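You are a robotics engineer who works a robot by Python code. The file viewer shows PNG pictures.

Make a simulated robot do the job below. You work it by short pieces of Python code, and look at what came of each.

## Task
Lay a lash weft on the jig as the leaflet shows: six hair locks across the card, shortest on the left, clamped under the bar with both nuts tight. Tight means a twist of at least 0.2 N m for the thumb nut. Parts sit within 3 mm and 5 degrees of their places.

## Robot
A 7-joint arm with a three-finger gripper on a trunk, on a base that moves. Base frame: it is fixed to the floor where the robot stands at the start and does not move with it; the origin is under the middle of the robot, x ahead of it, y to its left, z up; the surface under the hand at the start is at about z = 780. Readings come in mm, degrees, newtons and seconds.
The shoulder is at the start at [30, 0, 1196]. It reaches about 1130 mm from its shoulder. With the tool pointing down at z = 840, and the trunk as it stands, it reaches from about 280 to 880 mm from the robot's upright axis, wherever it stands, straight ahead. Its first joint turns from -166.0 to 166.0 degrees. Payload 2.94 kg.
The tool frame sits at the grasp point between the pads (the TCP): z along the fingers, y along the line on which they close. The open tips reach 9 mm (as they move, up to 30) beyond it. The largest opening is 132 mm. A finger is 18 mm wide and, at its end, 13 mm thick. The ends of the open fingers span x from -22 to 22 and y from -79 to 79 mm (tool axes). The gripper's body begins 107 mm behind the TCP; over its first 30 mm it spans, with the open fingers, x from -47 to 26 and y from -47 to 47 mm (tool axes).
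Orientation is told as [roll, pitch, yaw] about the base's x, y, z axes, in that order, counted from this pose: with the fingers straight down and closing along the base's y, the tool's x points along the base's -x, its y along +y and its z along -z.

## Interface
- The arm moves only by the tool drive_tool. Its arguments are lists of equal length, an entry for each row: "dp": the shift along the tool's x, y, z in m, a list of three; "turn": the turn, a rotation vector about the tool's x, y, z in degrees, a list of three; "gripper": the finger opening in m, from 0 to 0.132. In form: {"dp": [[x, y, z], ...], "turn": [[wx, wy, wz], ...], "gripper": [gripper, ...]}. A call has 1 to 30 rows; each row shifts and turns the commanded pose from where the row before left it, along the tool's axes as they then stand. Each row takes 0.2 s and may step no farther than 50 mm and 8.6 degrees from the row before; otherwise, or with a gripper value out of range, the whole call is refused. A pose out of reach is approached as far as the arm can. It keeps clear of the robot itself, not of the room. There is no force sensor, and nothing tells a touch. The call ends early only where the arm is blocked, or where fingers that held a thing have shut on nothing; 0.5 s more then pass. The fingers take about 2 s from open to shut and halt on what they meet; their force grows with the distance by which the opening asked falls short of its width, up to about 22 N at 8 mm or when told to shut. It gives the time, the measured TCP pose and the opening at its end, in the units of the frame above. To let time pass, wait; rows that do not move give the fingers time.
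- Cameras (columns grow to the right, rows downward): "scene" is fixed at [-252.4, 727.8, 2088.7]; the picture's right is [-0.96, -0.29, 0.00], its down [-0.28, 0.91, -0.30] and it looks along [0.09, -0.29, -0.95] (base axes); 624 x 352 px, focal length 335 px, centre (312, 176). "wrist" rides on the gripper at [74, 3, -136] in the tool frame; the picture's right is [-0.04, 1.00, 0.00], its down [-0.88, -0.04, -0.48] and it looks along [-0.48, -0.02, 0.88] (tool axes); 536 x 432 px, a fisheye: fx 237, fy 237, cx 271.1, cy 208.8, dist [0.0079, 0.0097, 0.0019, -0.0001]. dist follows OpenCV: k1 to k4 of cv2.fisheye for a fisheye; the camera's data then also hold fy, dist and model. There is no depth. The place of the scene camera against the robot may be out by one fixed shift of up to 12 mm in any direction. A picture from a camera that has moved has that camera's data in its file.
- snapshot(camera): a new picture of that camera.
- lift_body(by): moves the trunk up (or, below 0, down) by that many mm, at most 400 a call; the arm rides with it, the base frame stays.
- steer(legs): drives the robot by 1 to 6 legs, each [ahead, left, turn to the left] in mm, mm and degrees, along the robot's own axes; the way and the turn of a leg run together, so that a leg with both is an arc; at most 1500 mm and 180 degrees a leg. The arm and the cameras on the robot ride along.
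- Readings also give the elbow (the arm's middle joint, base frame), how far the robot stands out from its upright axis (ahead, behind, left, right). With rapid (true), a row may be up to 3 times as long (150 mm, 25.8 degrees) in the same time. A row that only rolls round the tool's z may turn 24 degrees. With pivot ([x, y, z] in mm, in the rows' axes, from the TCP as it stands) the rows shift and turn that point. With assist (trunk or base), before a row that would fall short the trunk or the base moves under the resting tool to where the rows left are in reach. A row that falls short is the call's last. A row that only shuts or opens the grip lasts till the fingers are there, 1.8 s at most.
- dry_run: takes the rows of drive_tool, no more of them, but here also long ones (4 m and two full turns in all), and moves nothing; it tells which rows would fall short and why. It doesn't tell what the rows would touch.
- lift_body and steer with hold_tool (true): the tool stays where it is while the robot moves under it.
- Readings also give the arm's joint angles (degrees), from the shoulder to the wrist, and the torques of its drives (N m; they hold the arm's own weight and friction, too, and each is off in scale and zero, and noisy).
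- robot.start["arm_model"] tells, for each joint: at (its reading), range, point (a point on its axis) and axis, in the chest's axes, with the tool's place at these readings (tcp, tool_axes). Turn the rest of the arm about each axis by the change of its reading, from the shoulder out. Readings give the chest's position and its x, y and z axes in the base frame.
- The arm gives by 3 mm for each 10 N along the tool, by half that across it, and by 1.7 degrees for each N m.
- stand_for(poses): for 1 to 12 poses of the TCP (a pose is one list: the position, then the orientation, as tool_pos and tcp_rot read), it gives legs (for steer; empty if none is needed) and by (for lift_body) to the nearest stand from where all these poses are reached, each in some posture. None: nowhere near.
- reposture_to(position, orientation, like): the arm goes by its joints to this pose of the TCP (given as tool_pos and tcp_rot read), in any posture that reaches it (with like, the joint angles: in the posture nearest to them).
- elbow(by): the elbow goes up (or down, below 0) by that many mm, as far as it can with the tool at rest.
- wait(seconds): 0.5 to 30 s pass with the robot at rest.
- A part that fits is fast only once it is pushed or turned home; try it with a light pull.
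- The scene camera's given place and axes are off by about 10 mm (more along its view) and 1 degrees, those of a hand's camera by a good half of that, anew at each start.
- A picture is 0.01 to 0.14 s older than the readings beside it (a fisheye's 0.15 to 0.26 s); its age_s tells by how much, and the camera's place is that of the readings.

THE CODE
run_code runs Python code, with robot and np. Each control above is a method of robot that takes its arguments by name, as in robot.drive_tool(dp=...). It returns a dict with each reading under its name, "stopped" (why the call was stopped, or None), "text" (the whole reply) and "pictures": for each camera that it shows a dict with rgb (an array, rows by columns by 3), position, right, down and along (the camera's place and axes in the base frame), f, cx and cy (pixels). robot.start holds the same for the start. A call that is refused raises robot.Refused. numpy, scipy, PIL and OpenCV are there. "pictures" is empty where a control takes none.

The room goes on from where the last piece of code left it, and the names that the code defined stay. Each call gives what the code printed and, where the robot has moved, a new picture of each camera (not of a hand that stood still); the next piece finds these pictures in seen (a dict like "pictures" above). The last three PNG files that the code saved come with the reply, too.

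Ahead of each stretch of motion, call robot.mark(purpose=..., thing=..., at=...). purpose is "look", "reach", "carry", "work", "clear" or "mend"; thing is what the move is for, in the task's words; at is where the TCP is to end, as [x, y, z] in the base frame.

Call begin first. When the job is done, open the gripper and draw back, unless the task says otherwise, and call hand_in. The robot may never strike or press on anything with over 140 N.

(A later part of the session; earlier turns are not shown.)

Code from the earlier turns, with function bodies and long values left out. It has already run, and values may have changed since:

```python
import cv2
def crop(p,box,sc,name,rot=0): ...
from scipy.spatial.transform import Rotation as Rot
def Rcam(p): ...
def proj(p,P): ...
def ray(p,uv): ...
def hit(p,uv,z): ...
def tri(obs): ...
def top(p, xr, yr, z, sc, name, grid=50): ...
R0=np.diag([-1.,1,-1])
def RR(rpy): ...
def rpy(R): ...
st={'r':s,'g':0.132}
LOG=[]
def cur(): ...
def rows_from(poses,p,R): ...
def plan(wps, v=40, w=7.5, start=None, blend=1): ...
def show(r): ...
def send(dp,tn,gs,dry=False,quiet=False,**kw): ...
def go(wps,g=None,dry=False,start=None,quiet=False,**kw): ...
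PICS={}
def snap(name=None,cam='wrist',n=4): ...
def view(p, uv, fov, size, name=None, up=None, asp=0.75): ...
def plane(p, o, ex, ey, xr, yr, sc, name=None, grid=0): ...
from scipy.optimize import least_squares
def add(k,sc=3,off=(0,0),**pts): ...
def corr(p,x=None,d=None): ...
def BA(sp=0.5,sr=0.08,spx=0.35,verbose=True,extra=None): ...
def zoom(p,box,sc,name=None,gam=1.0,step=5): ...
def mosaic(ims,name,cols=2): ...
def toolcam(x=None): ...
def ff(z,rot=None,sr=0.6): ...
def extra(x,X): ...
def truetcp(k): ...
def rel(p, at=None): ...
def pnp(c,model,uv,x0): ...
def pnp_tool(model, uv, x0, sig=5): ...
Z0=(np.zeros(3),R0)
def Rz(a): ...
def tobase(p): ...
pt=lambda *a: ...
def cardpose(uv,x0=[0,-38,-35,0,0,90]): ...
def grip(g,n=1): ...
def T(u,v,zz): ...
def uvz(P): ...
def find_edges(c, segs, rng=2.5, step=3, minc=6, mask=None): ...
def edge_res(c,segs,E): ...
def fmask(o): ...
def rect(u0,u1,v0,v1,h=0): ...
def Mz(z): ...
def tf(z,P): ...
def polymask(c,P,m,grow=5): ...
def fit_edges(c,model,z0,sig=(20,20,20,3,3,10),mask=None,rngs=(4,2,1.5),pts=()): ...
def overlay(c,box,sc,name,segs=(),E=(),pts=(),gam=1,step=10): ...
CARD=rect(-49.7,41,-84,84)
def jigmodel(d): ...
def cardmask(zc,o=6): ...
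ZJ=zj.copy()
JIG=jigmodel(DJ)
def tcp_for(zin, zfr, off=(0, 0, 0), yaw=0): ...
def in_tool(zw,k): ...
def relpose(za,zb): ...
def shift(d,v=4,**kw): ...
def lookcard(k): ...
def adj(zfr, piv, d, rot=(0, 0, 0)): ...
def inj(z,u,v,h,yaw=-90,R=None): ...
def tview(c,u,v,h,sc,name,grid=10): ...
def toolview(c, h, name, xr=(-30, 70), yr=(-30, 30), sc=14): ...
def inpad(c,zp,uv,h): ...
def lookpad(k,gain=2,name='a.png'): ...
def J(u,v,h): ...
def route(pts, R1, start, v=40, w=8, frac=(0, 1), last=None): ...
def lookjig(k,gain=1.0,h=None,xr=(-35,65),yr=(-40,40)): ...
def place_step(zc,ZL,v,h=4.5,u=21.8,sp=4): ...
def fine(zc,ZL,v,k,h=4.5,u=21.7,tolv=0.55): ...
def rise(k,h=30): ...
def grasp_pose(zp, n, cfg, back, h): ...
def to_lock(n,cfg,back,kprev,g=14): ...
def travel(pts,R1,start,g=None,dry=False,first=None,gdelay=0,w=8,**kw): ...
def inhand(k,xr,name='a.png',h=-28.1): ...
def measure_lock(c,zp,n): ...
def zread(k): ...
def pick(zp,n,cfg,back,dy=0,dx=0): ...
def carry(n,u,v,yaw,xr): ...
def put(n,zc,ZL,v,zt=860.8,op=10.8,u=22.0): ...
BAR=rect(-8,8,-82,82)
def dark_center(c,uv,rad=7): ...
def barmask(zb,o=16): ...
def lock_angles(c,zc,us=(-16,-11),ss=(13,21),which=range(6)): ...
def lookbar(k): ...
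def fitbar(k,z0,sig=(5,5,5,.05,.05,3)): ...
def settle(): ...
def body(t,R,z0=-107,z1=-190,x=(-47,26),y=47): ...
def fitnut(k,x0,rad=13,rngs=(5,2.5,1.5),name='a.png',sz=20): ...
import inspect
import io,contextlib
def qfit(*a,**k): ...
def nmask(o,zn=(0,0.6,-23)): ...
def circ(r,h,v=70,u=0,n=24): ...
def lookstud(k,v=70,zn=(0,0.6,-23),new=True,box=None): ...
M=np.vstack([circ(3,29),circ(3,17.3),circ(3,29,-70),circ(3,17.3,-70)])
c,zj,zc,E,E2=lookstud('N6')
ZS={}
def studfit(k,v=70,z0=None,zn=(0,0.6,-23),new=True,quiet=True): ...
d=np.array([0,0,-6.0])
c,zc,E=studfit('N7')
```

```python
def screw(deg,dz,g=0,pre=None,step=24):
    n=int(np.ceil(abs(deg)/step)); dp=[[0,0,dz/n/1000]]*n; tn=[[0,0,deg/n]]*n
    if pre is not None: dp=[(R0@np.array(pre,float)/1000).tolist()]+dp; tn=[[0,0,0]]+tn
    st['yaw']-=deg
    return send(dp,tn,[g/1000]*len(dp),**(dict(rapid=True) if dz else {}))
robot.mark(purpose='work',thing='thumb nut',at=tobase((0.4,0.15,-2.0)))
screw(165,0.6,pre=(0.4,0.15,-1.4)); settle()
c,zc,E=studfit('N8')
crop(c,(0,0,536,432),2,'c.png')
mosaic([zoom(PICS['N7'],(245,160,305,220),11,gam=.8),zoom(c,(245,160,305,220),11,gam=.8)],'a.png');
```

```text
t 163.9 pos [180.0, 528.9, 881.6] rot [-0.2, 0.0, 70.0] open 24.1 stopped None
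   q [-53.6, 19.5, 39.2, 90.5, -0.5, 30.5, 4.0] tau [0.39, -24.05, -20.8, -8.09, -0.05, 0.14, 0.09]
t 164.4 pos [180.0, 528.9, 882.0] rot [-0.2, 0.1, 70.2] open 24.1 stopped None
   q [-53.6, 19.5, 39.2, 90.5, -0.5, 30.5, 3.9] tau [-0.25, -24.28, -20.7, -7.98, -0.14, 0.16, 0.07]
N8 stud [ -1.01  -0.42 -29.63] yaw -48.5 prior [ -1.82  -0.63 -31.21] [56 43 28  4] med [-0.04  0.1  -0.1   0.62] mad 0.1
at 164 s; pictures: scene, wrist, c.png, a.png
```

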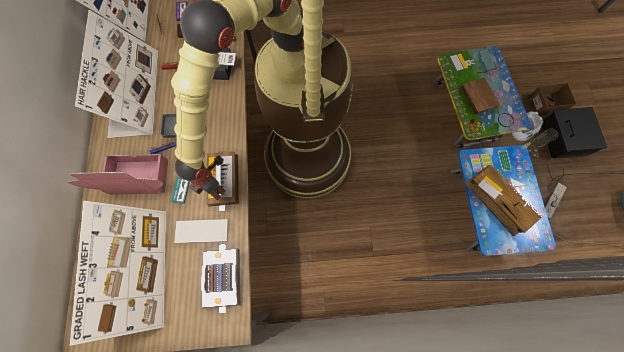

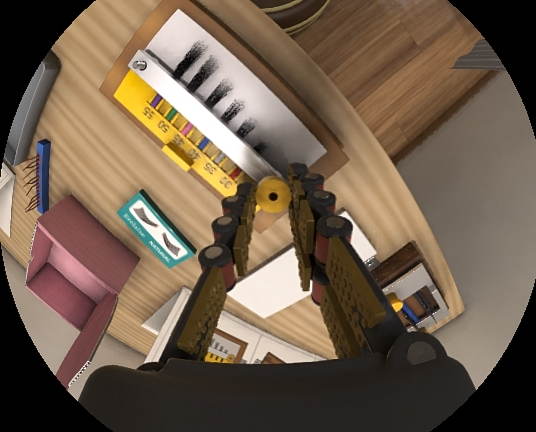

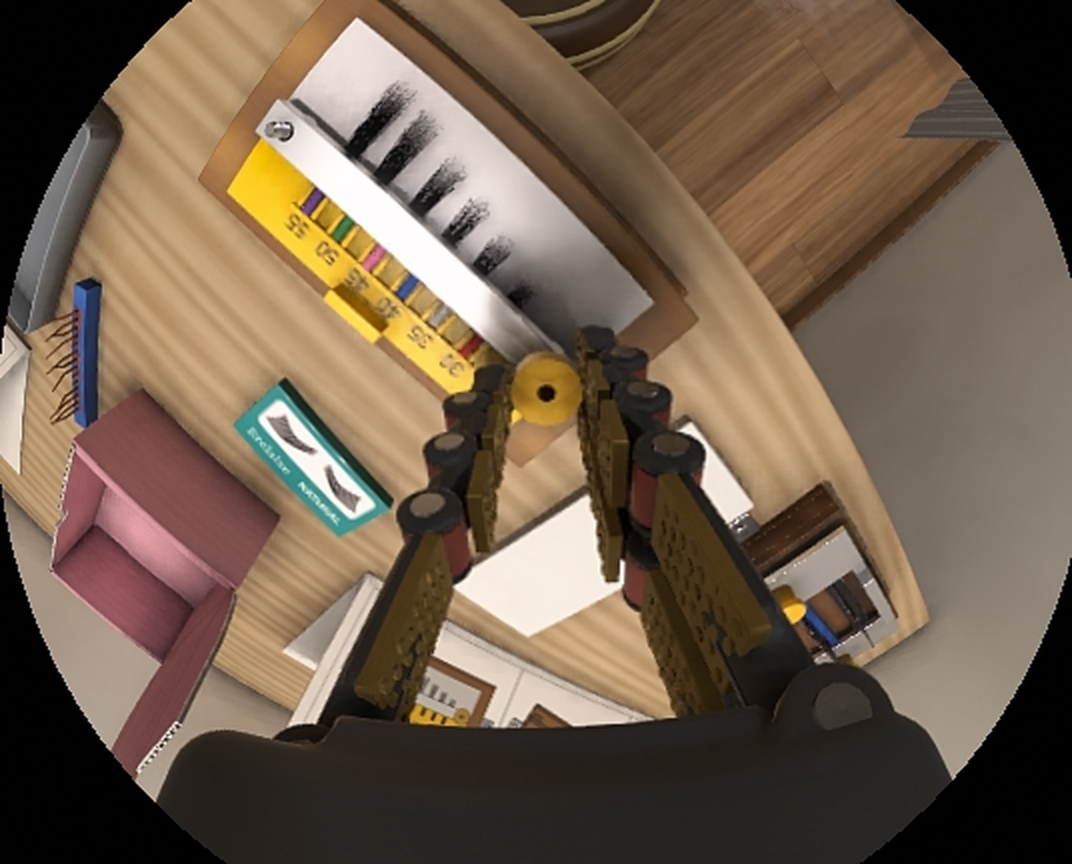

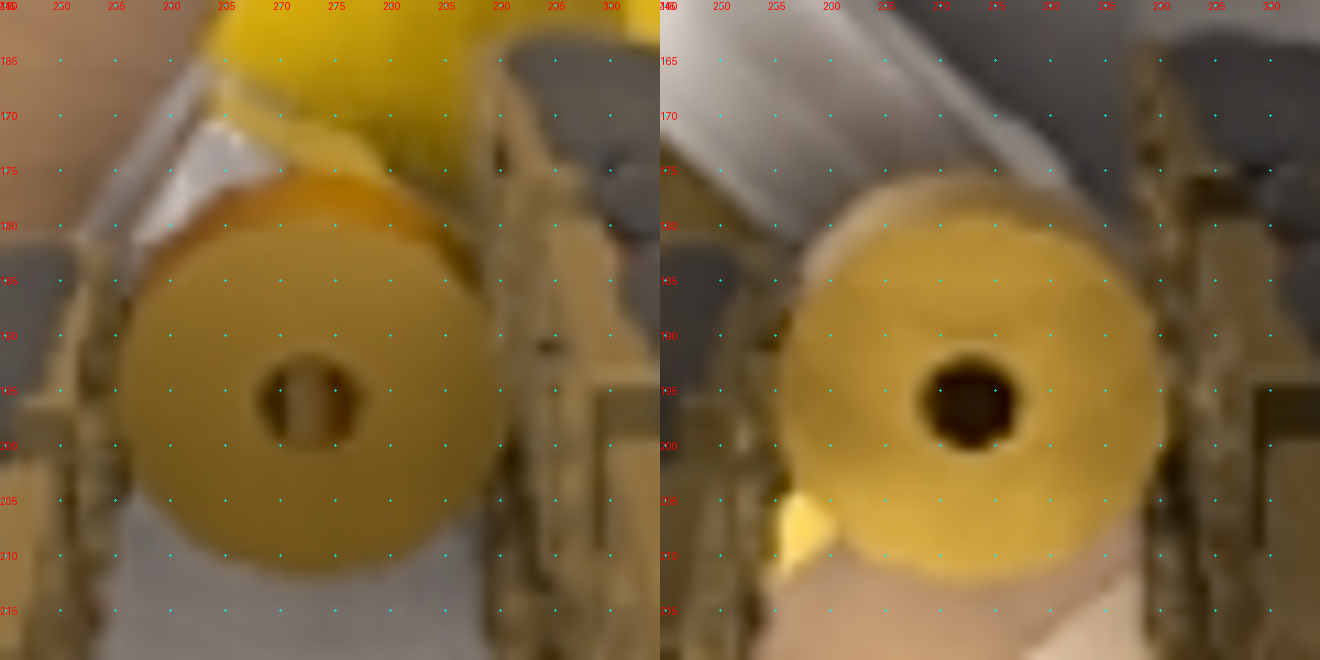

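```python
robot.mark(purpose='work',thing='thumb nut',at=tobase((0,0,-2.2)))
screw(163,2.2); settle()
c,zc,E=studfit('N9')
crop(c,(0,0,536,432),2,'c.png')
mosaic([zoom(PICS['N7'],(245,160,305,220),11,gam=.8),zoom(c,(245,160,305,220),11,gam=.8)],'a.png');
```

```text
t 166.3 pos [180.4, 528.0, 882.5] rot [-0.1, -0.4, -93.2] open 24.1 stopped None
   q [-53.4, 19.8, 39.2, 90.2, 0.2, 30.8, 166.5] tau [1.05, -24.72, -21.94, -9.13, -0.39, -0.84, 0.14]
t 166.8 pos [180.4, 528.0, 882.4] rot [-0.1, -0.4, -93.2] open 24.1 stopped None
   q [-53.4, 19.8, 39.2, 90.2, 0.2, 30.8, 166.6] tau [0.78, -25.03, -21.84, -9.4, -0.35, -0.69, 0.09]
N9 stud [ -0.16   0.86 -28.97] yaw 114.8 prior [  0.69  -0.27 -29.37] [33  6  0 22] med [0.01 0.01 0.06] mad 0.1
at 167 s; pictures: scene, wrist, c.png, a.png
```

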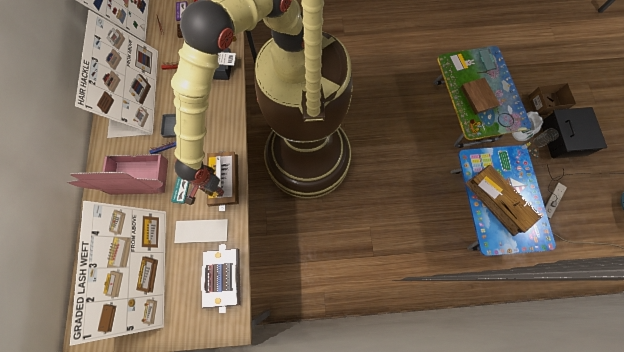

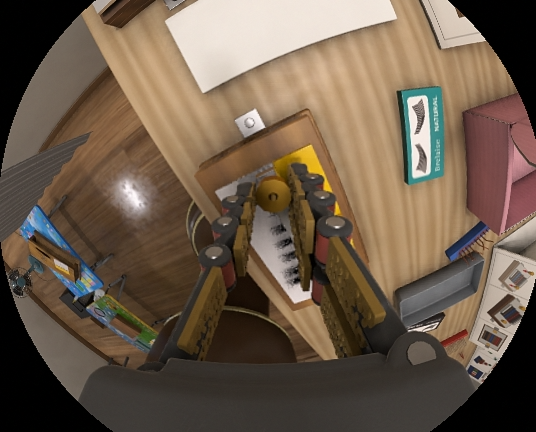

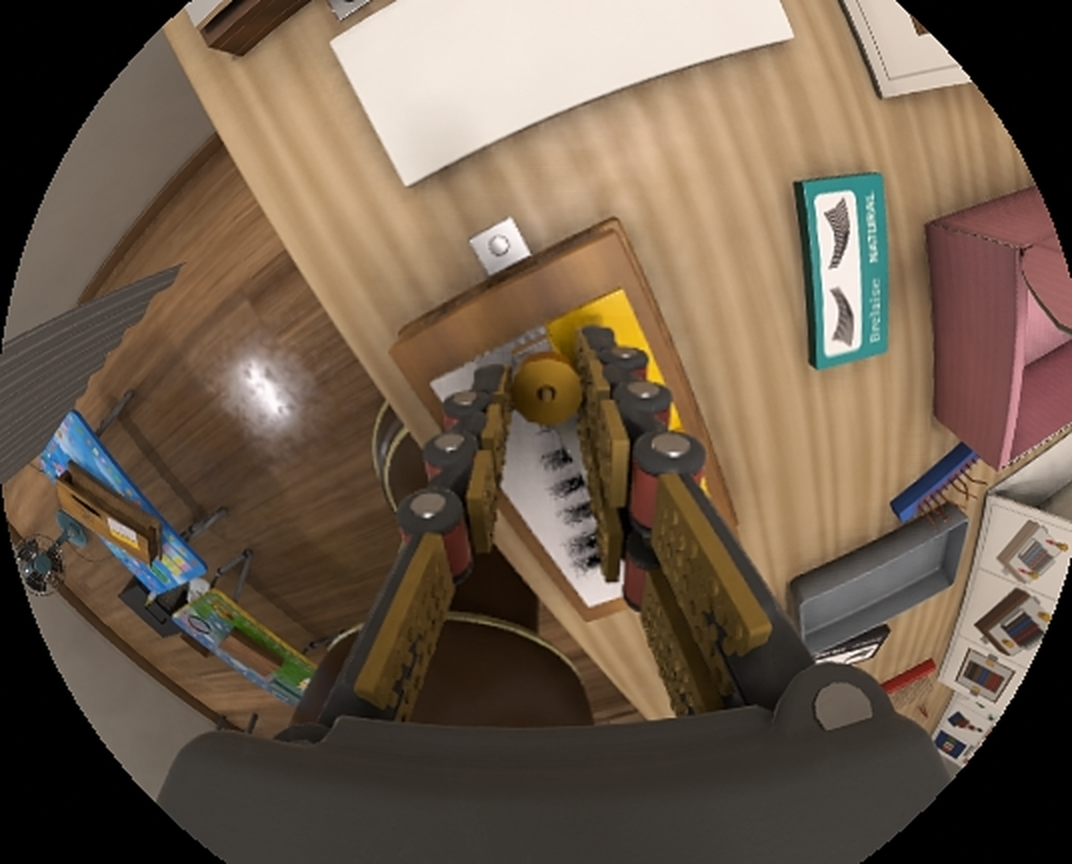

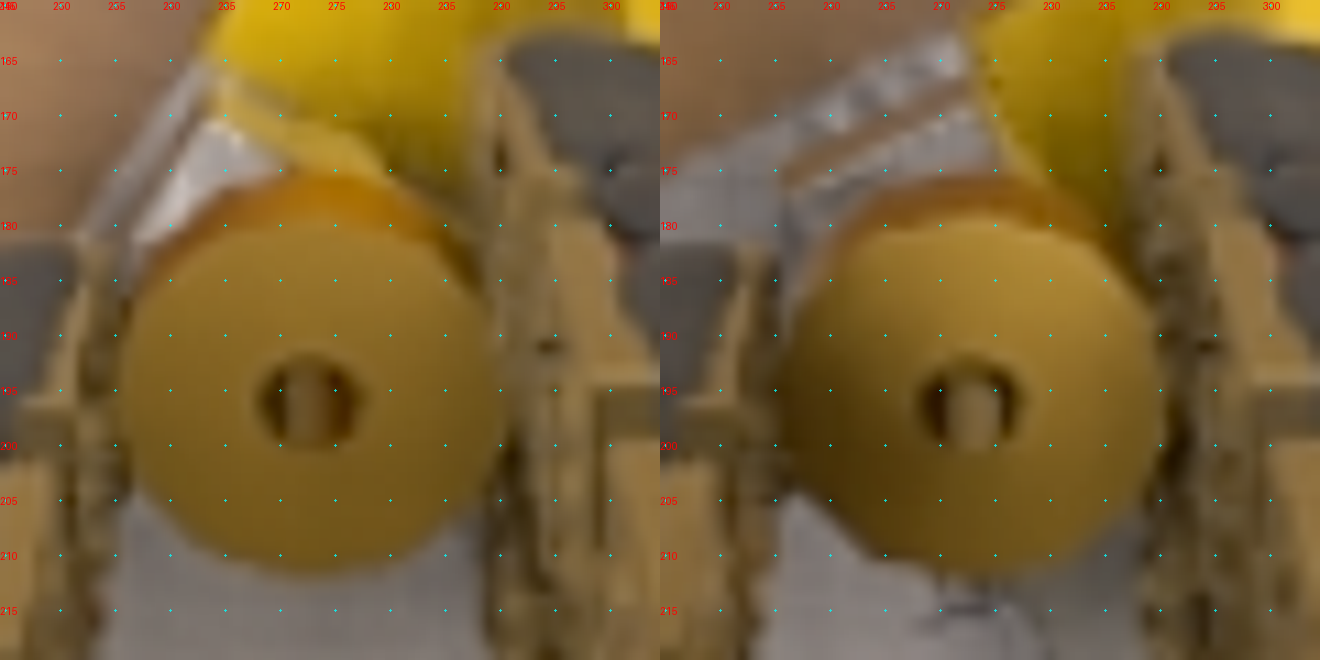

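```python
AM=robot.start['arm_model']; print(AM)
```

```text
{'at': [-16.66, -3.86, 26.85, 104.07, 0.01, 52.8, 16.65], 'range': [[-164.0, 164.0], [-84.0, 118.0], [-26.0, 95.0], [2.0, 147.0], [-164.0, 164.0], [-115.0, 115.0], [-172.0, 172.0]], 'point': [[26.6, -1.8, -176.8], [26.0, -2.2, 1.2], [10.9, -6.9, 224.2], [130.6, 28.8, 414.3], [255.7, 66.3, 368.3], [470.9, 130.8, 199.9], [471.2, 131.0, 129.9]], 'axis': [[0.0033, 0.0018, -1.0], [-0.2867, 0.958, 0.0008], [-0.2867, 0.958, 0.0008], [-0.2867, 0.958, 0.0008], [0.7664, 0.2298, -0.5998], [-0.2866, 0.958, 0.0009], [0.0055, 0.0026, -1.0]], 'slides': [False, False, False, False, False, False, False], 'tcp': [472.3, 131.5, -68.1], 'tool_axes': [[-1.0, 0.0, -0.0055], [0.0, 1.0, 0.0026], [0.0055, 0.0026, -1.0]]}
at 167 s; pictures: none, as the robot has not moved
```

```python
def fk(q):
    P=np.array(AM['point'],float);A=np.array(AM['axis'],float);A/=np.linalg.norm(A,axis=1)[:,None];t=np.array(AM['tcp'],float);R=np.array(AM['tool_axes'],float).T
    for i in range(7):
        Q=Rot.from_rotvec(A[i]*np.radians(q[i]-AM['at'][i])).as_matrix()
        P[i+1:]=(P[i+1:]-P[i])@Q.T+P[i];A[i+1:]=A[i+1:]@Q.T;t=Q@(t-P[i])+P[i];R=Q@R
    return P,A,t,R
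def force(r,tau0,tau=None):
    P,A,t,R=fk(r['joint angles']);C=np.array(r['chest axes']).T; p=t+R[:,2]*28
    Jm=np.cross(A,p-P)/1000; dt=np.array(r['joint torques'] if tau is None else tau)-tau0
    sg=np.array([.25,.3,.2,.2,.08,.08]); F=np.linalg.lstsq(Jm[:6]/sg[:,None],-dt[:6]/sg,rcond=None)[0]
    Fb=C@F; return Fb,(dt+Jm@F).round(2)
tau0=np.array([0.2,-24.2,-20.7,-8.05,-0.25,0.06,0.11])
for r in LOG[-5:]+[st['r']]:
    P,A,t,R=fk(r['joint angles']);C=np.array(r['chest axes']).T
    print(r['time'],force(r,tau0),'fk',t,r['chest position'],r['tool_pos'])
```

```text
158.1 (array([-0.29, -0.6 ,  1.07]), array([ 0.02,  0.35,  0.02, -0.34,  0.01,  0.08,  0.05])) fk [ 342.06  425.42 -262.39] [0.7, 6.0, 1194.7] [179.5, 525.2, 926.8]
159.8 (array([-0.  ,  0.29, -0.33]), array([ 0.26, -0.72,  0.15,  0.4 ,  0.09, -0.12, -0.03])) fk [ 346.72  428.53 -298.78] [0.8, 6.2, 1194.6] [180.9, 530.6, 891.3]
161.3 (array([ 0.04, -0.59,  2.82]), array([-0.17,  0.11, -0.05, -0.02, -0.06,  0.01,  0.03])) fk [ 346.56  429.88 -303.25] [0.7, 5.9, 1194.7] [181.2, 529.7, 885.8]
163.9 (array([ 0.41,  0.06, -0.25]), array([ 0.39,  0.23, -0.08, -0.08,  0.14,  0.03, -0.02])) fk [ 345.88  428.88 -306.97] [0.9, 5.9, 1194.6] [180.0, 528.9, 881.6]
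166.3 (array([-2.03, -2.27,  0.97]), array([ 0.15, -0.1 , -0.17,  0.42,  0.06, -0.08,  0.03])) fk [ 346.08  428.85 -308.48] [0.4, 5.5, 1194.7] [180.4, 528.0, 882.5]
166.8 (array([-1.55, -2.07,  0.33]), array([ 0.1 , -0.18,  0.04,  0.1 ,  0.04, -0.03, -0.02])) fk [ 346.08  428.85 -308.48] [0.4, 5.5, 1194.7] [180.4, 528.0, 882.4]
at 167 s; pictures: none, as the robot has not moved
```

```python
def windback(deg,g=32):
    n=int(np.ceil(deg/24)); st['yaw']+=deg
    return send([[0,0,0]]*(n+1),[[0,0,0]]+[[0,0,-deg/n]]*n,[g/1000]*(n+1))
robot.mark(purpose='work',thing='thumb nut',at=tobase((0,0,0)))
windback(333); settle()
c,zc,E=studfit('N10'); print(force(st['r'],tau0), fk(st['r']['joint angles'])[2])
crop(c,(0,0,536,432),2,'c.png')
mosaic([zoom(PICS['N7'],(245,160,305,220),11,gam=.8),zoom(c,(245,160,305,220),11,gam=.8)],'a.png');
```

```text
t 170.7 pos [181.1, 527.9, 880.7] rot [0.0, 0.1, -119.7] open 30.9 stopped None
   q [-53.5, 19.7, 39.2, 90.4, -0.1, 30.3, -166.6] tau [-0.1, -23.45, -20.54, -8.08, -0.37, 0.09, 0.07]
t 171.2 pos [181.2, 528.3, 880.3] rot [0.1, 0.0, -119.8] open 30.9 stopped None
   q [-53.5, 19.8, 39.2, 90.3, -0.1, 30.4, -166.5] tau [0.4, -24.51, -20.26, -7.51, -0.25, -0.04, 0.18]
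N10 stud [  0.87   1.   -29.14] yaw 141.4 prior [  1.29  -0.88 -28.69] [16 56 12 16] med [-0.29  0.08 -0.4   0.16] mad 0.21
(array([-0.19,  0.1 ,  0.6 ]), array([ 0.09, -0.65,  0.14,  0.37,  0.03, -0.11,  0.07])) [ 346.4   429.65 -308.91]
at 171 s; pictures: scene, wrist, c.png, a.png
```

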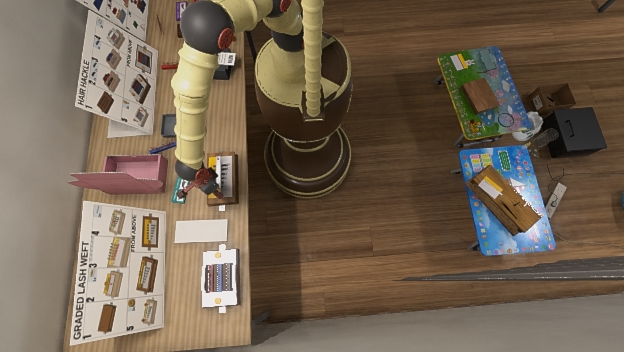

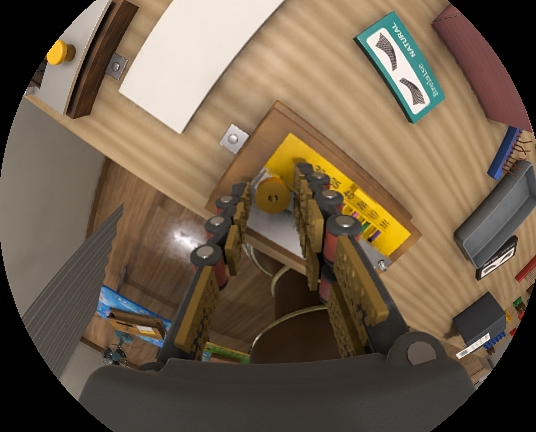

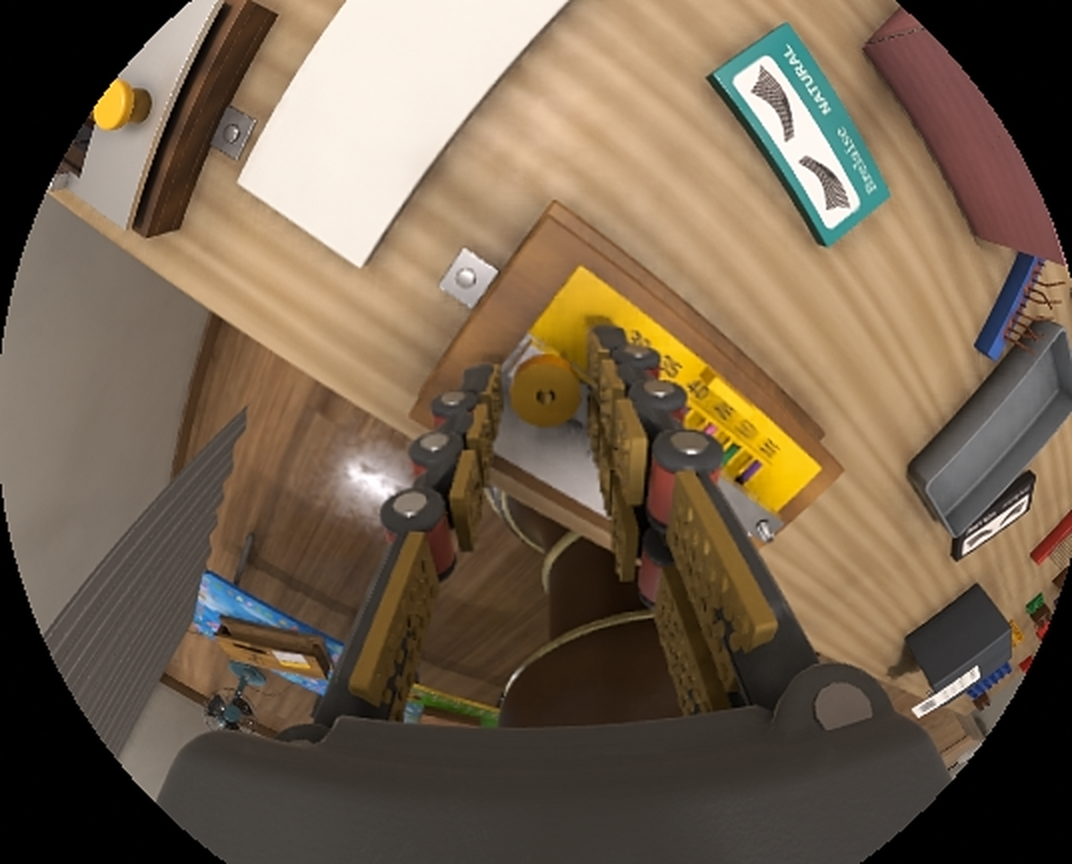

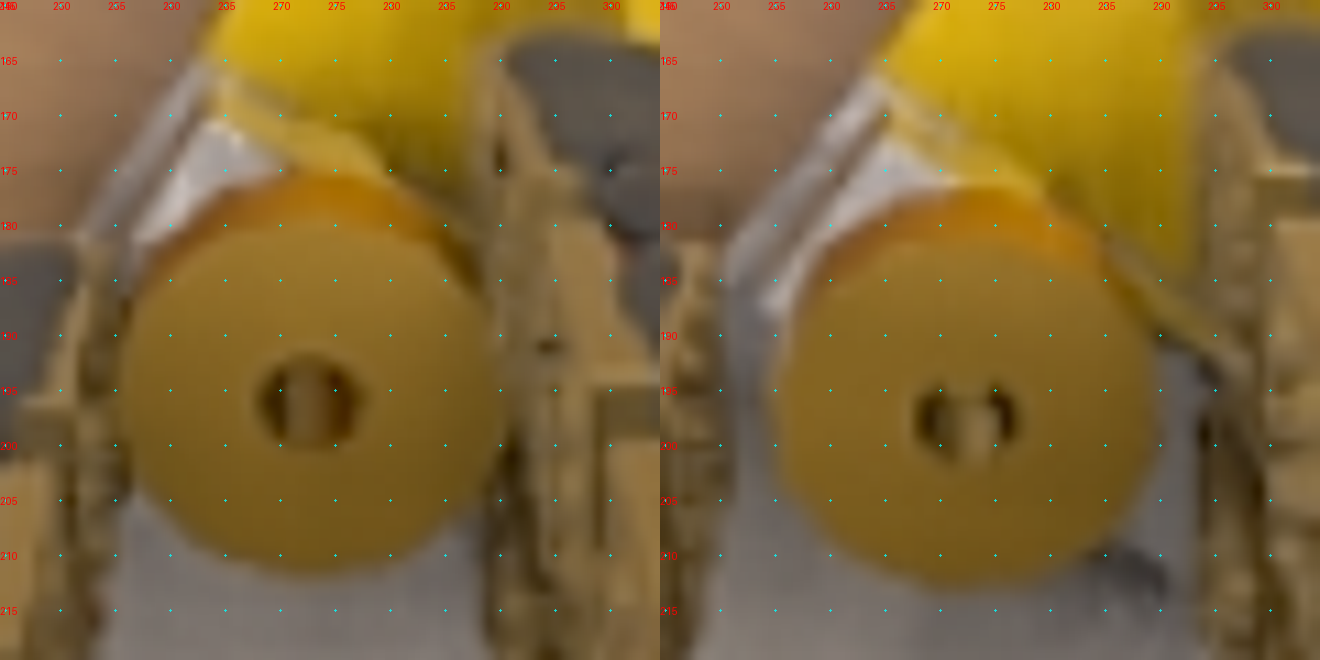

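```python
print(qfit('N10',(1,0.4,-23),rngs=(1.5,1.5)))
robot.mark(purpose='work',thing='thumb nut',at=tobase((0.5,0,-3.2)))
def stroke(deg,dz,pre=(0,0,0),step=24):
    n=int(np.ceil(abs(deg)/step)); dp=[[0,0,0]]+[[0,0,dz/n/1000]]*n; tn=[[0,0,0]]+[[0,0,deg/n]]*n
    dp[1]=(np.array(dp[1])+R0@np.array(pre,float)/1000).tolist()
    st['yaw']-=deg
    return send(dp,tn,[0]*len(dp),rapid=True)
stroke(333,3.2,pre=(0.5,-0.1,0)); settle()
c,zc,E=studfit('N11'); print(force(LOG[-1],tau0),force(st['r'],tau0), fk(st['r']['joint angles'])[2])
mosaic([zoom(PICS['N9'],(245,160,305,220),11,gam=.8),zoom(c,(245,160,305,220),11,gam=.8)],'b.png');
```

```text
[  2.83   0.33 -26.45   0.    -0.    -0.  ]
t 175.1 pos [180.9, 529.4, 879.5] rot [0.0, 0.0, -93.3] open 24.0 stopped None
   q [-53.4, 19.8, 39.3, 90.3, 0.1, 30.2, 166.7] tau [1.4, -23.37, -18.83, -6.39, -0.63, 0.25, 0.1]
t 175.6 pos [180.9, 529.4, 879.5] rot [0.0, 0.1, -93.3] open 24.0 stopped None
   q [-53.5, 19.7, 39.4, 90.3, 0.1, 30.2, 166.7] tau [1.27, -23.1, -18.48, -6.01, -0.66, 0.39, 0.15]
N11 stud [  0.99   0.95 -27.26] yaw 114.9 prior [  1.43  -0.56 -28.83] [32  5  0 19] med [ 0.   -0.    0.04] mad 0.09
(array([-1.97,  1.71,  2.34]), array([-0.07, -0.79,  0.2 ,  0.4 , -0.03, -0.13, -0.01])) (array([-1.79,  2.16,  2.54]), array([-0.17, -0.8 ,  0.19,  0.43, -0.06, -0.14,  0.04])) [ 345.81  429.65 -309.58]
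at 176 s; pictures: scene, wrist, a.png, b.png
```

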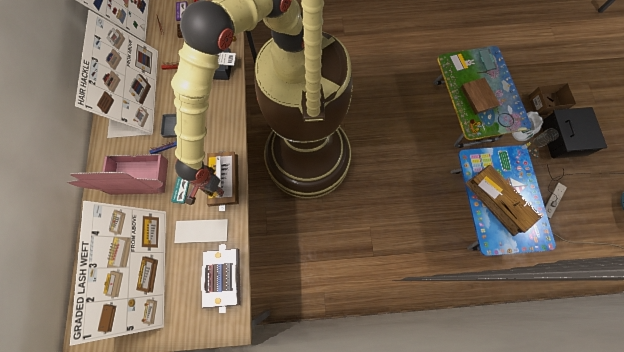

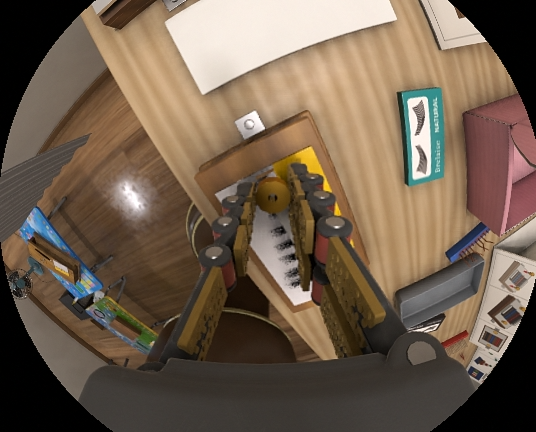

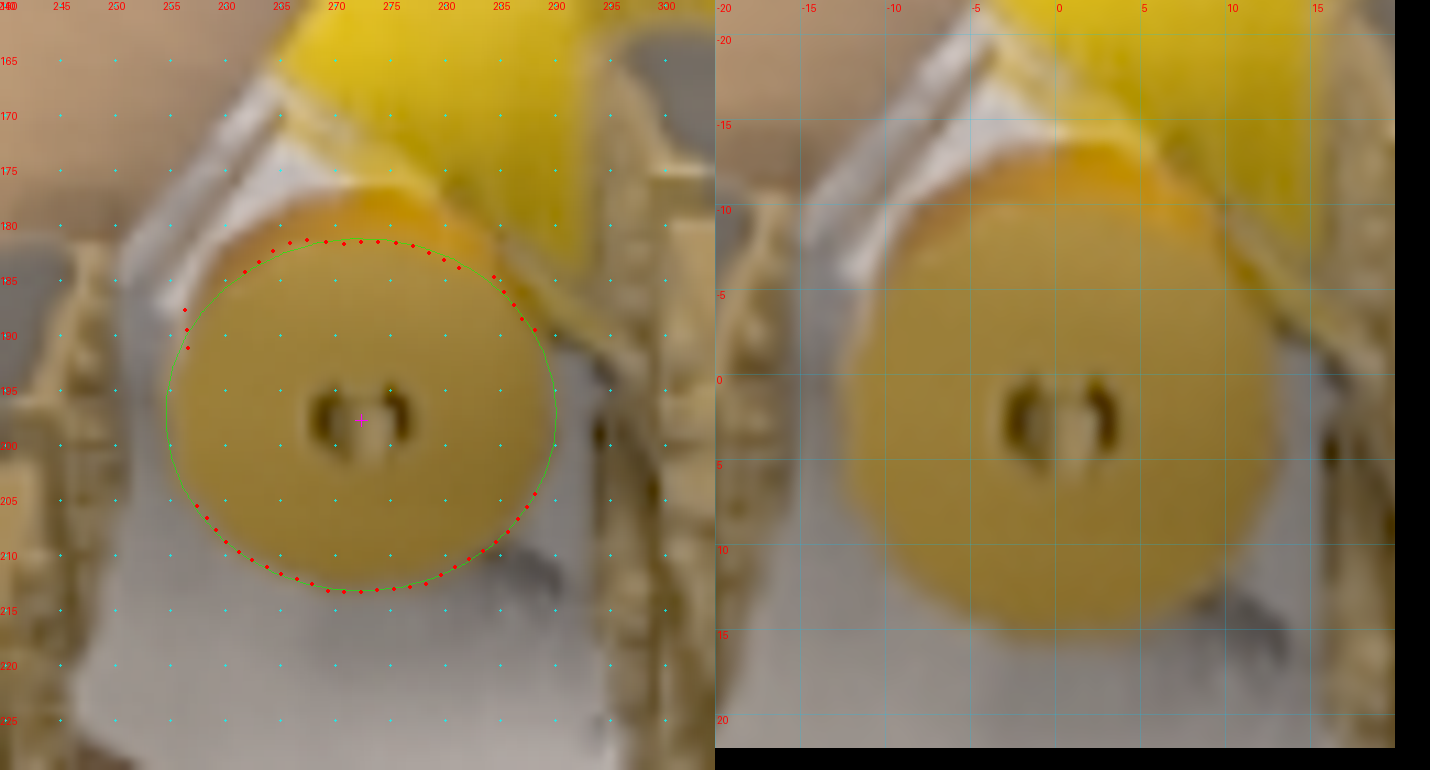

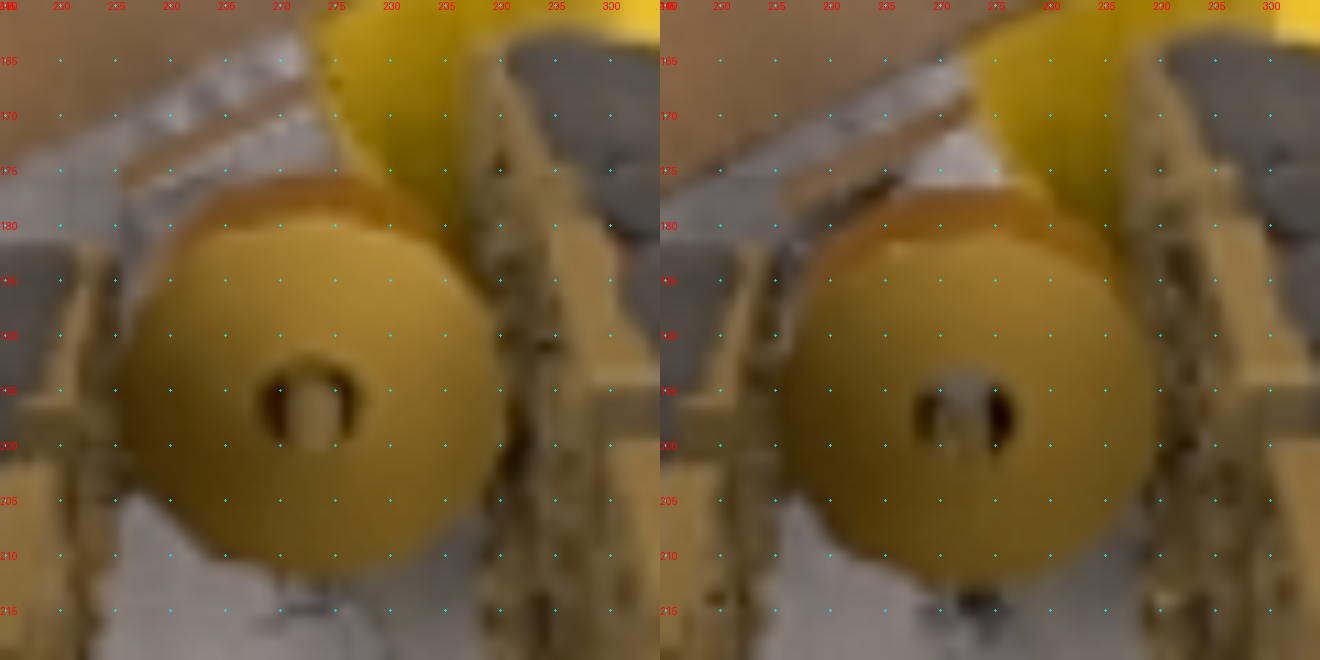

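```python
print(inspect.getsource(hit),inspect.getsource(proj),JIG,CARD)
def track(k0,k1,zc0=None,show=False):
    # shift of the hand from picture k0 to k1 (same yaw), Z0 frame of k0
    c0=rel(PICS[k0],Z0);c1=rel(PICS[k1],Z0); zc=ZS[k0][0] if zc0 is None else zc0
    g0,g1=[cv2.cvtColor(c_['rgb'],cv2.COLOR_RGB2GRAY) for c_ in(c0,c1)]
    g1=np.clip(g1*(g0.mean()/g1.mean()),0,255).astype(np.uint8)
    m=cv2.dilate(nmask(PICS[k0]['opening'])|nmask(PICS[k1]['opening']),np.ones((13,13),np.uint8))
    yy,xx=np.mgrid[:432,:536]; m[np.hypot(xx-271,yy-209)>240]=1
    p0=cv2.goodFeaturesToTrack(g0,600,0.004,5,mask=(1-m).astype(np.uint8)); p1,s,e=cv2.calcOpticalFlowPyrLK(g0,g1,p0,None,winSize=(13,13),maxLevel=2,criteria=(3,50,1e-3))
    P=[];Q=[]
    for a,b,s_ in zip(p0[:,0],p1[:,0],s[:,0]):
        if not s_: continue
        x=hit(c0,a,zc[2]);j=Mz(zc).T@(x-zc[:3])
        if -66<j[0]<52 and abs(j[1])<108: P.append(x);Q.append(b);continue
        x=hit(c0,a,zc[2]-45);j=Mz(zc).T@(x-zc[:3])
        if -85<j[0]<200 and abs(j[1])<260 and np.linalg.norm(proj(c0,x)-a)<.1: P.append(x);Q.append(b)
    P=np.array(P);Q=np.array(Q);pv=np.array([0,0,-25.])
    f=lambda z:(proj(c1,tf(z,P-pv)+pv)-Q).ravel()
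    z=least_squares(f,np.zeros(6),loss='cauchy',f_scale=.1).x
    print(k0,k1,'scene moved by',z,'n',len(P),'mad',np.median(np.abs(f(z))).round(3)); return z
def nutpx(k0,k1):
    a,b=[cv2.cvtColor(PICS[k]['rgb'],cv2.COLOR_RGB2GRAY).astype(np.float32) for k in(k0,k1)]
    out=[]
    for k in(k0,k1):
        im=PICS[k]['rgb'].astype(float); out.append(im)
    return out
for a,b in(('N6','N7'),('N7','N10'),('N9','N11')): track(a,b)
mosaic([zoom(PICS[k],(258,184,288,210),14,gam=.7) for k in('N4','N7','N9')],'a.png');mosaic([zoom(PICS[k],(258,184,288,210),14,gam=.7) for k in('N8','N10','N11')],'b.png');
```

```text
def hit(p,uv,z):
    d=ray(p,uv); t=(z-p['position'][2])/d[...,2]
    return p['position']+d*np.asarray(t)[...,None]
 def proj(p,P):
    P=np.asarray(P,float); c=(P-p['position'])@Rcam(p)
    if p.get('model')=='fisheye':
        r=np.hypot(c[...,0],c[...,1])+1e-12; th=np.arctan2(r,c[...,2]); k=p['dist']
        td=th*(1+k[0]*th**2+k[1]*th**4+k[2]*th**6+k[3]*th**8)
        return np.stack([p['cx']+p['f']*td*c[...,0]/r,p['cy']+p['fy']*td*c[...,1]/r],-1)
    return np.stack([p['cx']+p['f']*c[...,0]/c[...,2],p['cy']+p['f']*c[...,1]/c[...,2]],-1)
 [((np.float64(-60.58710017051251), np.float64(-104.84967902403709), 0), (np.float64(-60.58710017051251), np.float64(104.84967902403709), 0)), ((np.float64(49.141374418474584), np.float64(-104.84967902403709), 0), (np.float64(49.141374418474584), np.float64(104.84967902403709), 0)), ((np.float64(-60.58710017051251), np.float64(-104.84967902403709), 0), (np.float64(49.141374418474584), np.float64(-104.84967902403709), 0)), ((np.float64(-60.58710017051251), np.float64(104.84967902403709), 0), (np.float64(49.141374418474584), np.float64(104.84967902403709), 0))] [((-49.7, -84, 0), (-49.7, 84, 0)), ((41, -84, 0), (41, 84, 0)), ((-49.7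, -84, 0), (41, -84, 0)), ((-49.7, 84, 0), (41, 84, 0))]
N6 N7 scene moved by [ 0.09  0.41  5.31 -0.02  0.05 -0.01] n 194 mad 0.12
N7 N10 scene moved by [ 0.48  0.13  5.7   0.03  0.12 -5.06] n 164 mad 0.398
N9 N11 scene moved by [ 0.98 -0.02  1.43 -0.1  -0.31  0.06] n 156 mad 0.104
at 176 s; pictures: a.png, b.png
```

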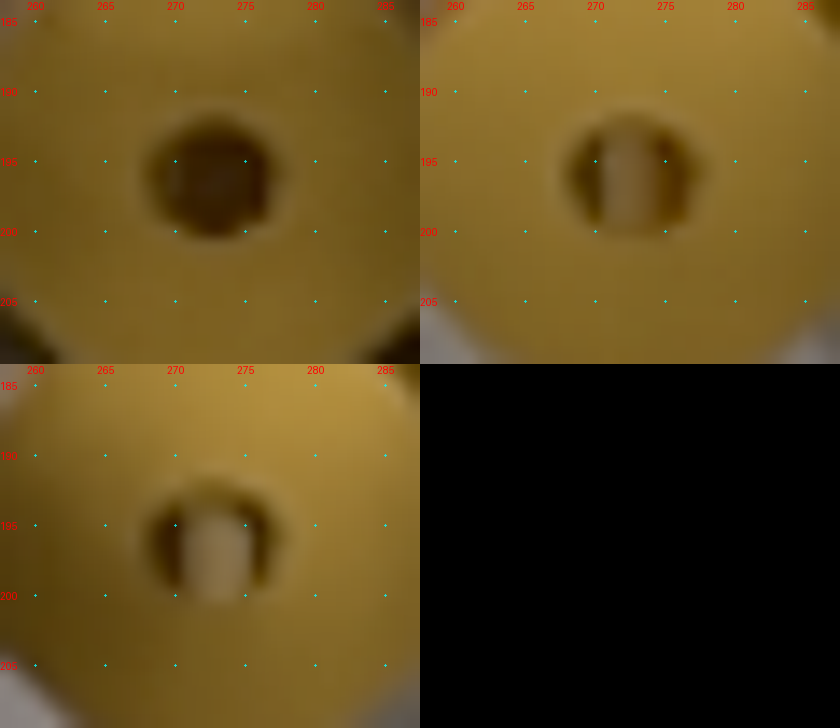

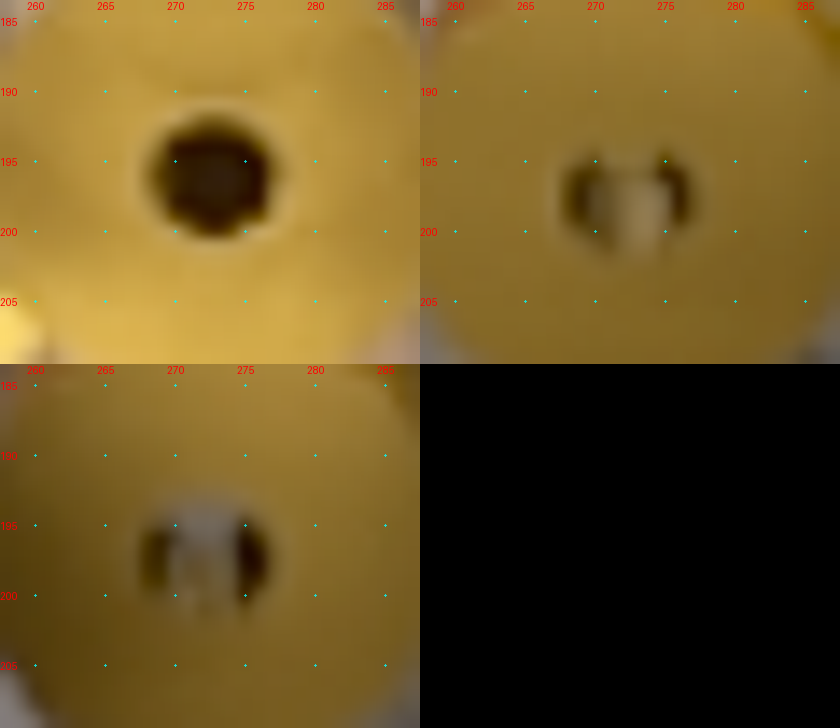

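```python
def cycle(back,deg,dz,pre=(0,0,0),g=32):
    nb=int(np.ceil(back/24));n=int(np.ceil(deg/24))
    dp=[[0,0,0]]*(nb+2)+[[0,0,dz/n/1000]]*n; dp[nb]=(R0@np.array(pre,float)/1000).tolist()
    tn=[[0,0,0]]+[[0,0,-back/nb]]*nb+[[0,0,0]]+[[0,0,deg/n]]*n
    st['yaw']+=back-deg
    return send(dp,tn,[g/1000]*(nb+1)+[0]*(n+1),rapid=True)
robot.mark(purpose='work',thing='thumb nut',at=tobase((0,0,-1.2)))
cycle(333,333,1.2,pre=(0.25,-0.15,0)); settle()
c,zc,E=studfit('N12'); print(force(LOG[-1],tau0),force(st['r'],tau0), fk(st['r']['joint angles'])[2])
track('N11','N12')
mosaic([zoom(PICS['N11'],(245,160,305,220),11,gam=.8),zoom(c,(245,160,305,220),11,gam=.8)],'b.png');
```

```text
t 183.1 pos [180.6, 529.2, 877.6] rot [0.0, 0.1, -93.2] open 24.5 stopped None
   q [-53.5, 20.0, 39.6, 90.1, 0.1, 30.0, 166.7] tau [1.26, -23.68, -20.62, -8.67, -0.71, -0.59, 0.15]
t 183.6 pos [180.6, 529.2, 877.6] rot [0.0, 0.1, -93.2] open 24.5 stopped None
   q [-53.5, 20.0, 39.6, 90.1, 0.1, 30.0, 166.7] tau [1.81, -23.54, -20.77, -8.58, -0.67, -0.52, 0.13]
N12 stud [  0.3    1.42 -24.87] yaw 114.9 prior [  0.84   1.31 -24.42] [32  5  0 20] med [-0.   -0.02  0.  ] mad 0.1
(array([-2.96, -1.33,  2.63]), array([-0.26, -0.16,  0.05,  0.07, -0.1 , -0.03,  0.04])) (array([-3.36, -1.01,  2.35]), array([ 0.04,  0.06, -0.09,  0.1 ,  0.01, -0.01,  0.02])) [ 345.57  429.3  -313.13]
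N11 N12 scene moved by [-0.42  0.39  2.19  0.1   0.05 -0.02] n 156 mad 0.096
at 184 s; pictures: scene, wrist, b.png
```

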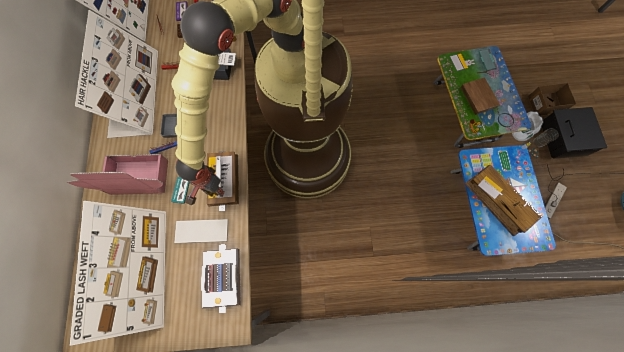

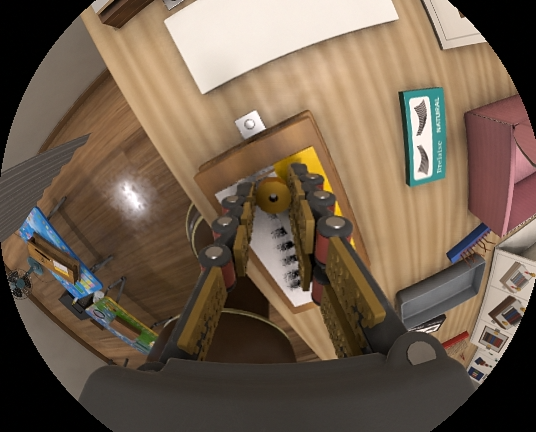

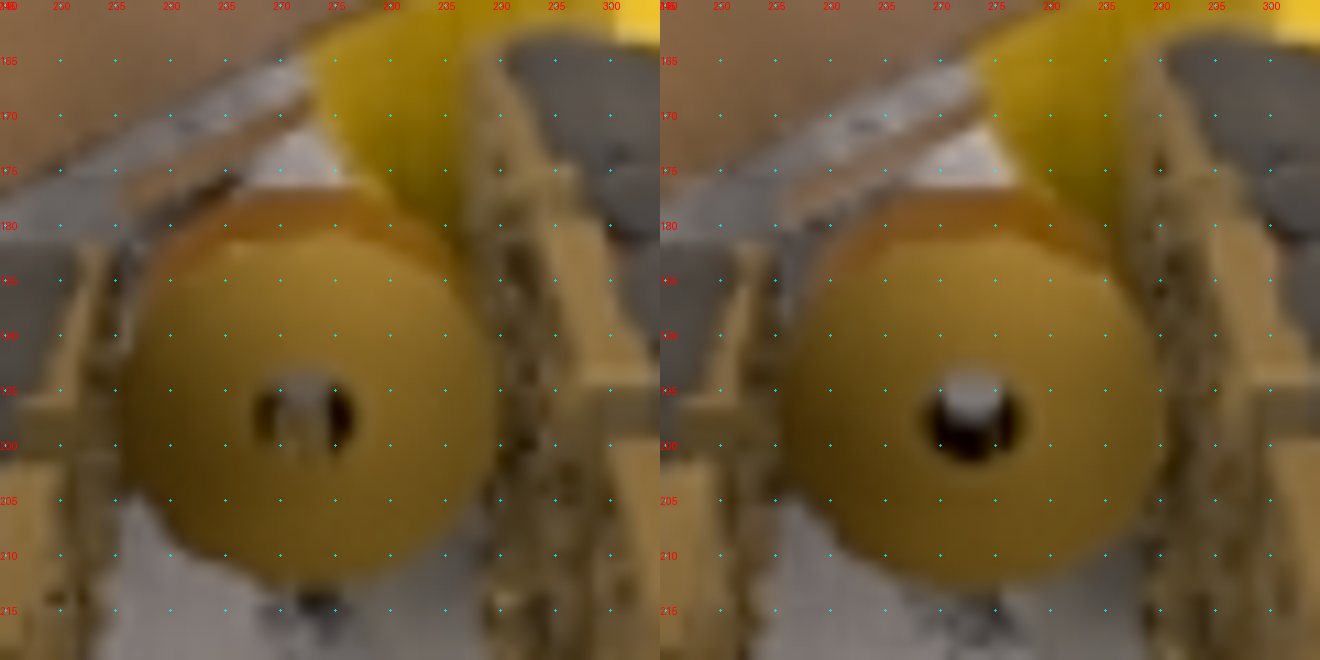

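```python
robot.mark(purpose='work',thing='thumb nut',at=tobase((0,0,-0.6)))
cycle(333,333,1.1,pre=(0.25,-0.1,0.5)); settle()
c,zc,E=studfit('N13'); print(force(LOG[-1],tau0),force(st['r'],tau0), fk(st['r']['joint angles'])[2])
track('N12','N13')
mosaic([zoom(PICS['N12'],(245,160,305,220),11,gam=.8),zoom(c,(245,160,305,220),11,gam=.8)],'b.png');
```

```text
t 190.9 pos [181.1, 529.0, 877.3] rot [0.0, -0.1, -93.3] open 24.5 stopped None
   q [-53.5, 20.1, 39.5, 90.1, 0.0, 30.1, 166.9] tau [-0.84, -24.67, -21.5, -8.78, 0.1, -0.64, 0.15]
t 191.4 pos [181.1, 529.0, 877.3] rot [-0.1, -0.1, -93.3] open 24.5 stopped None
   q [-53.5, 20.1, 39.5, 90.1, 0.1, 30.2, 166.8] tau [-0.9, -24.63, -21.71, -8.87, 0.29, -0.49, 0.05]
N13 stud [ -0.38   0.62 -24.2 ] yaw 114.9 prior [  1.14  -0.74 -23.97] [32  5  0 21] med [ 0.01 -0.02  0.1 ] mad 0.1
(array([ 1.44, -2.6 ,  0.92]), array([ 0.1 , -0.24, -0.07,  0.36,  0.04, -0.08,  0.04])) (array([ 2.13, -2.44,  0.22]), array([ 0.36,  0.05, -0.15,  0.22,  0.13, -0.04, -0.06])) [ 345.23  428.85 -313.27]
N12 N13 scene moved by [-0.7  -0.67  0.99  0.04  0.17  0.08] n 168 mad 0.117
at 191 s; pictures: scene, wrist, b.png
```

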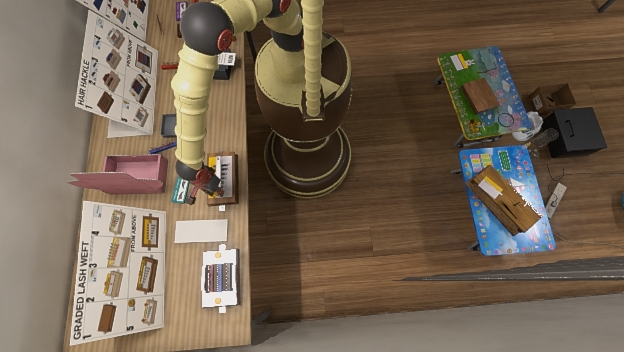

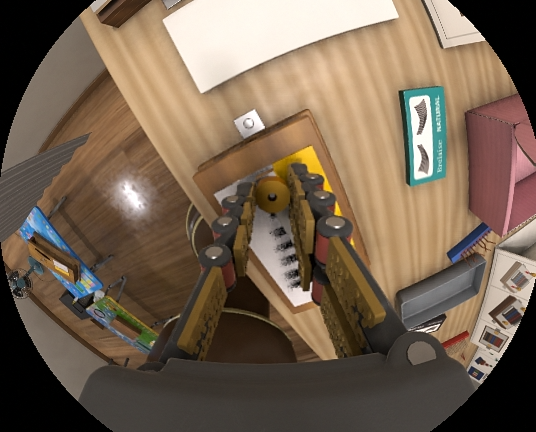

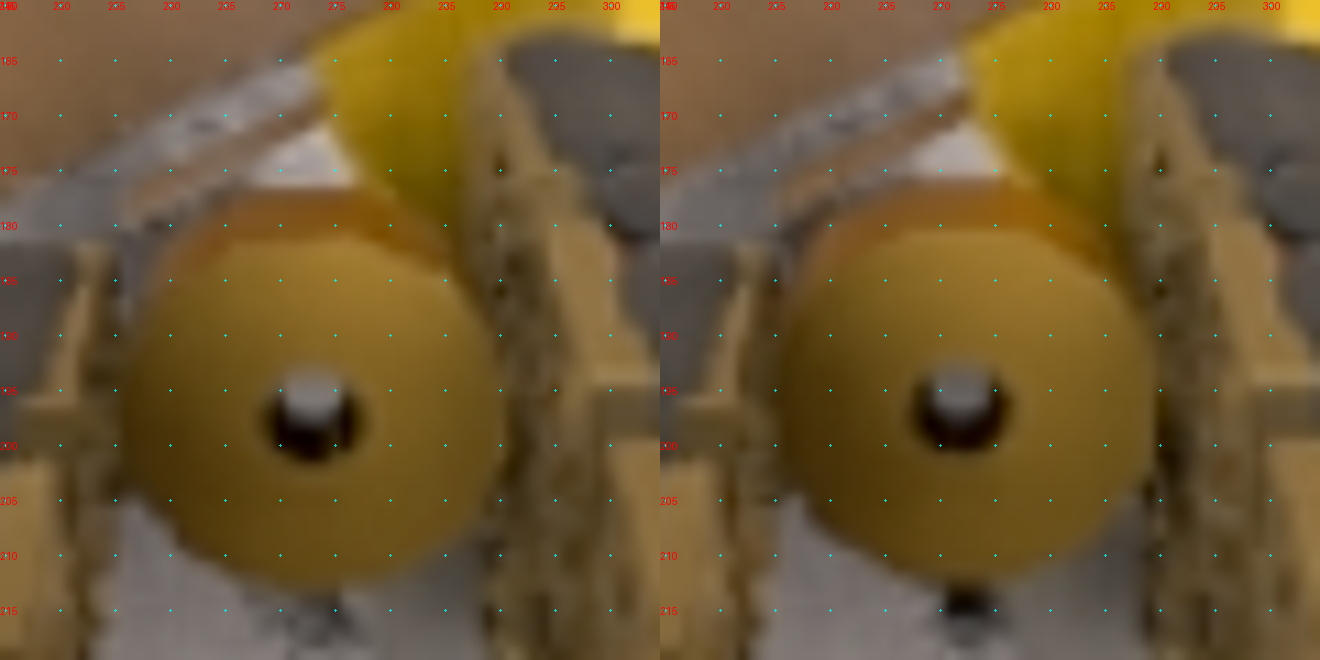

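```python
robot.mark(purpose='work',thing='thumb nut',at=tobase((0,0,-0.8)))
cycle(333,333,0.8); settle()
c,zc,E=studfit('N14'); print(force(LOG[-1],tau0),force(st['r'],tau0), fk(st['r']['joint angles'])[2])
track('N13','N14')
mosaic([zoom(PICS['N13'],(245,160,305,220),11,gam=.8),zoom(c,(245,160,305,220),11,gam=.8)],'b.png');
```

```text
t 198.9 pos [181.0, 528.7, 875.4] rot [-0.2, 0.0, -93.1] open 24.0 stopped None
   q [-53.5, 20.2, 39.5, 90.2, 0.1, 29.9, 166.6] tau [0.02, -22.35, -19.31, -7.24, -0.25, 0.2, 0.1]
t 199.4 pos [181.0, 528.7, 875.4] rot [-0.2, 0.0, -93.0] open 24.0 stopped None
   q [-53.5, 20.2, 39.5, 90.2, 0.2, 29.9, 166.4] tau [0.3, -22.85, -18.9, -6.72, -0.13, 0.22, 0.05]
N14 stud [ -0.02   1.22 -23.14] yaw 114.6 prior [  1.08   1.21 -23.23] [32  5  0 20] med [-0.    0.    0.01] mad 0.1
(array([0.28, 0.29, 2.78]), array([-0.08,  0.24, -0.08, -0.09, -0.03,  0.03, -0.01])) (array([0.44, 0.65, 2.79]), array([ 0.23, -0.4 ,  0.11,  0.18,  0.09, -0.06, -0.06])) [ 344.92  428.82 -314.62]
N13 N14 scene moved by [ 0.52  0.63  0.76  0.05 -0.07 -0.27] n 164 mad 0.128
at 199 s; pictures: scene, wrist, b.png
```

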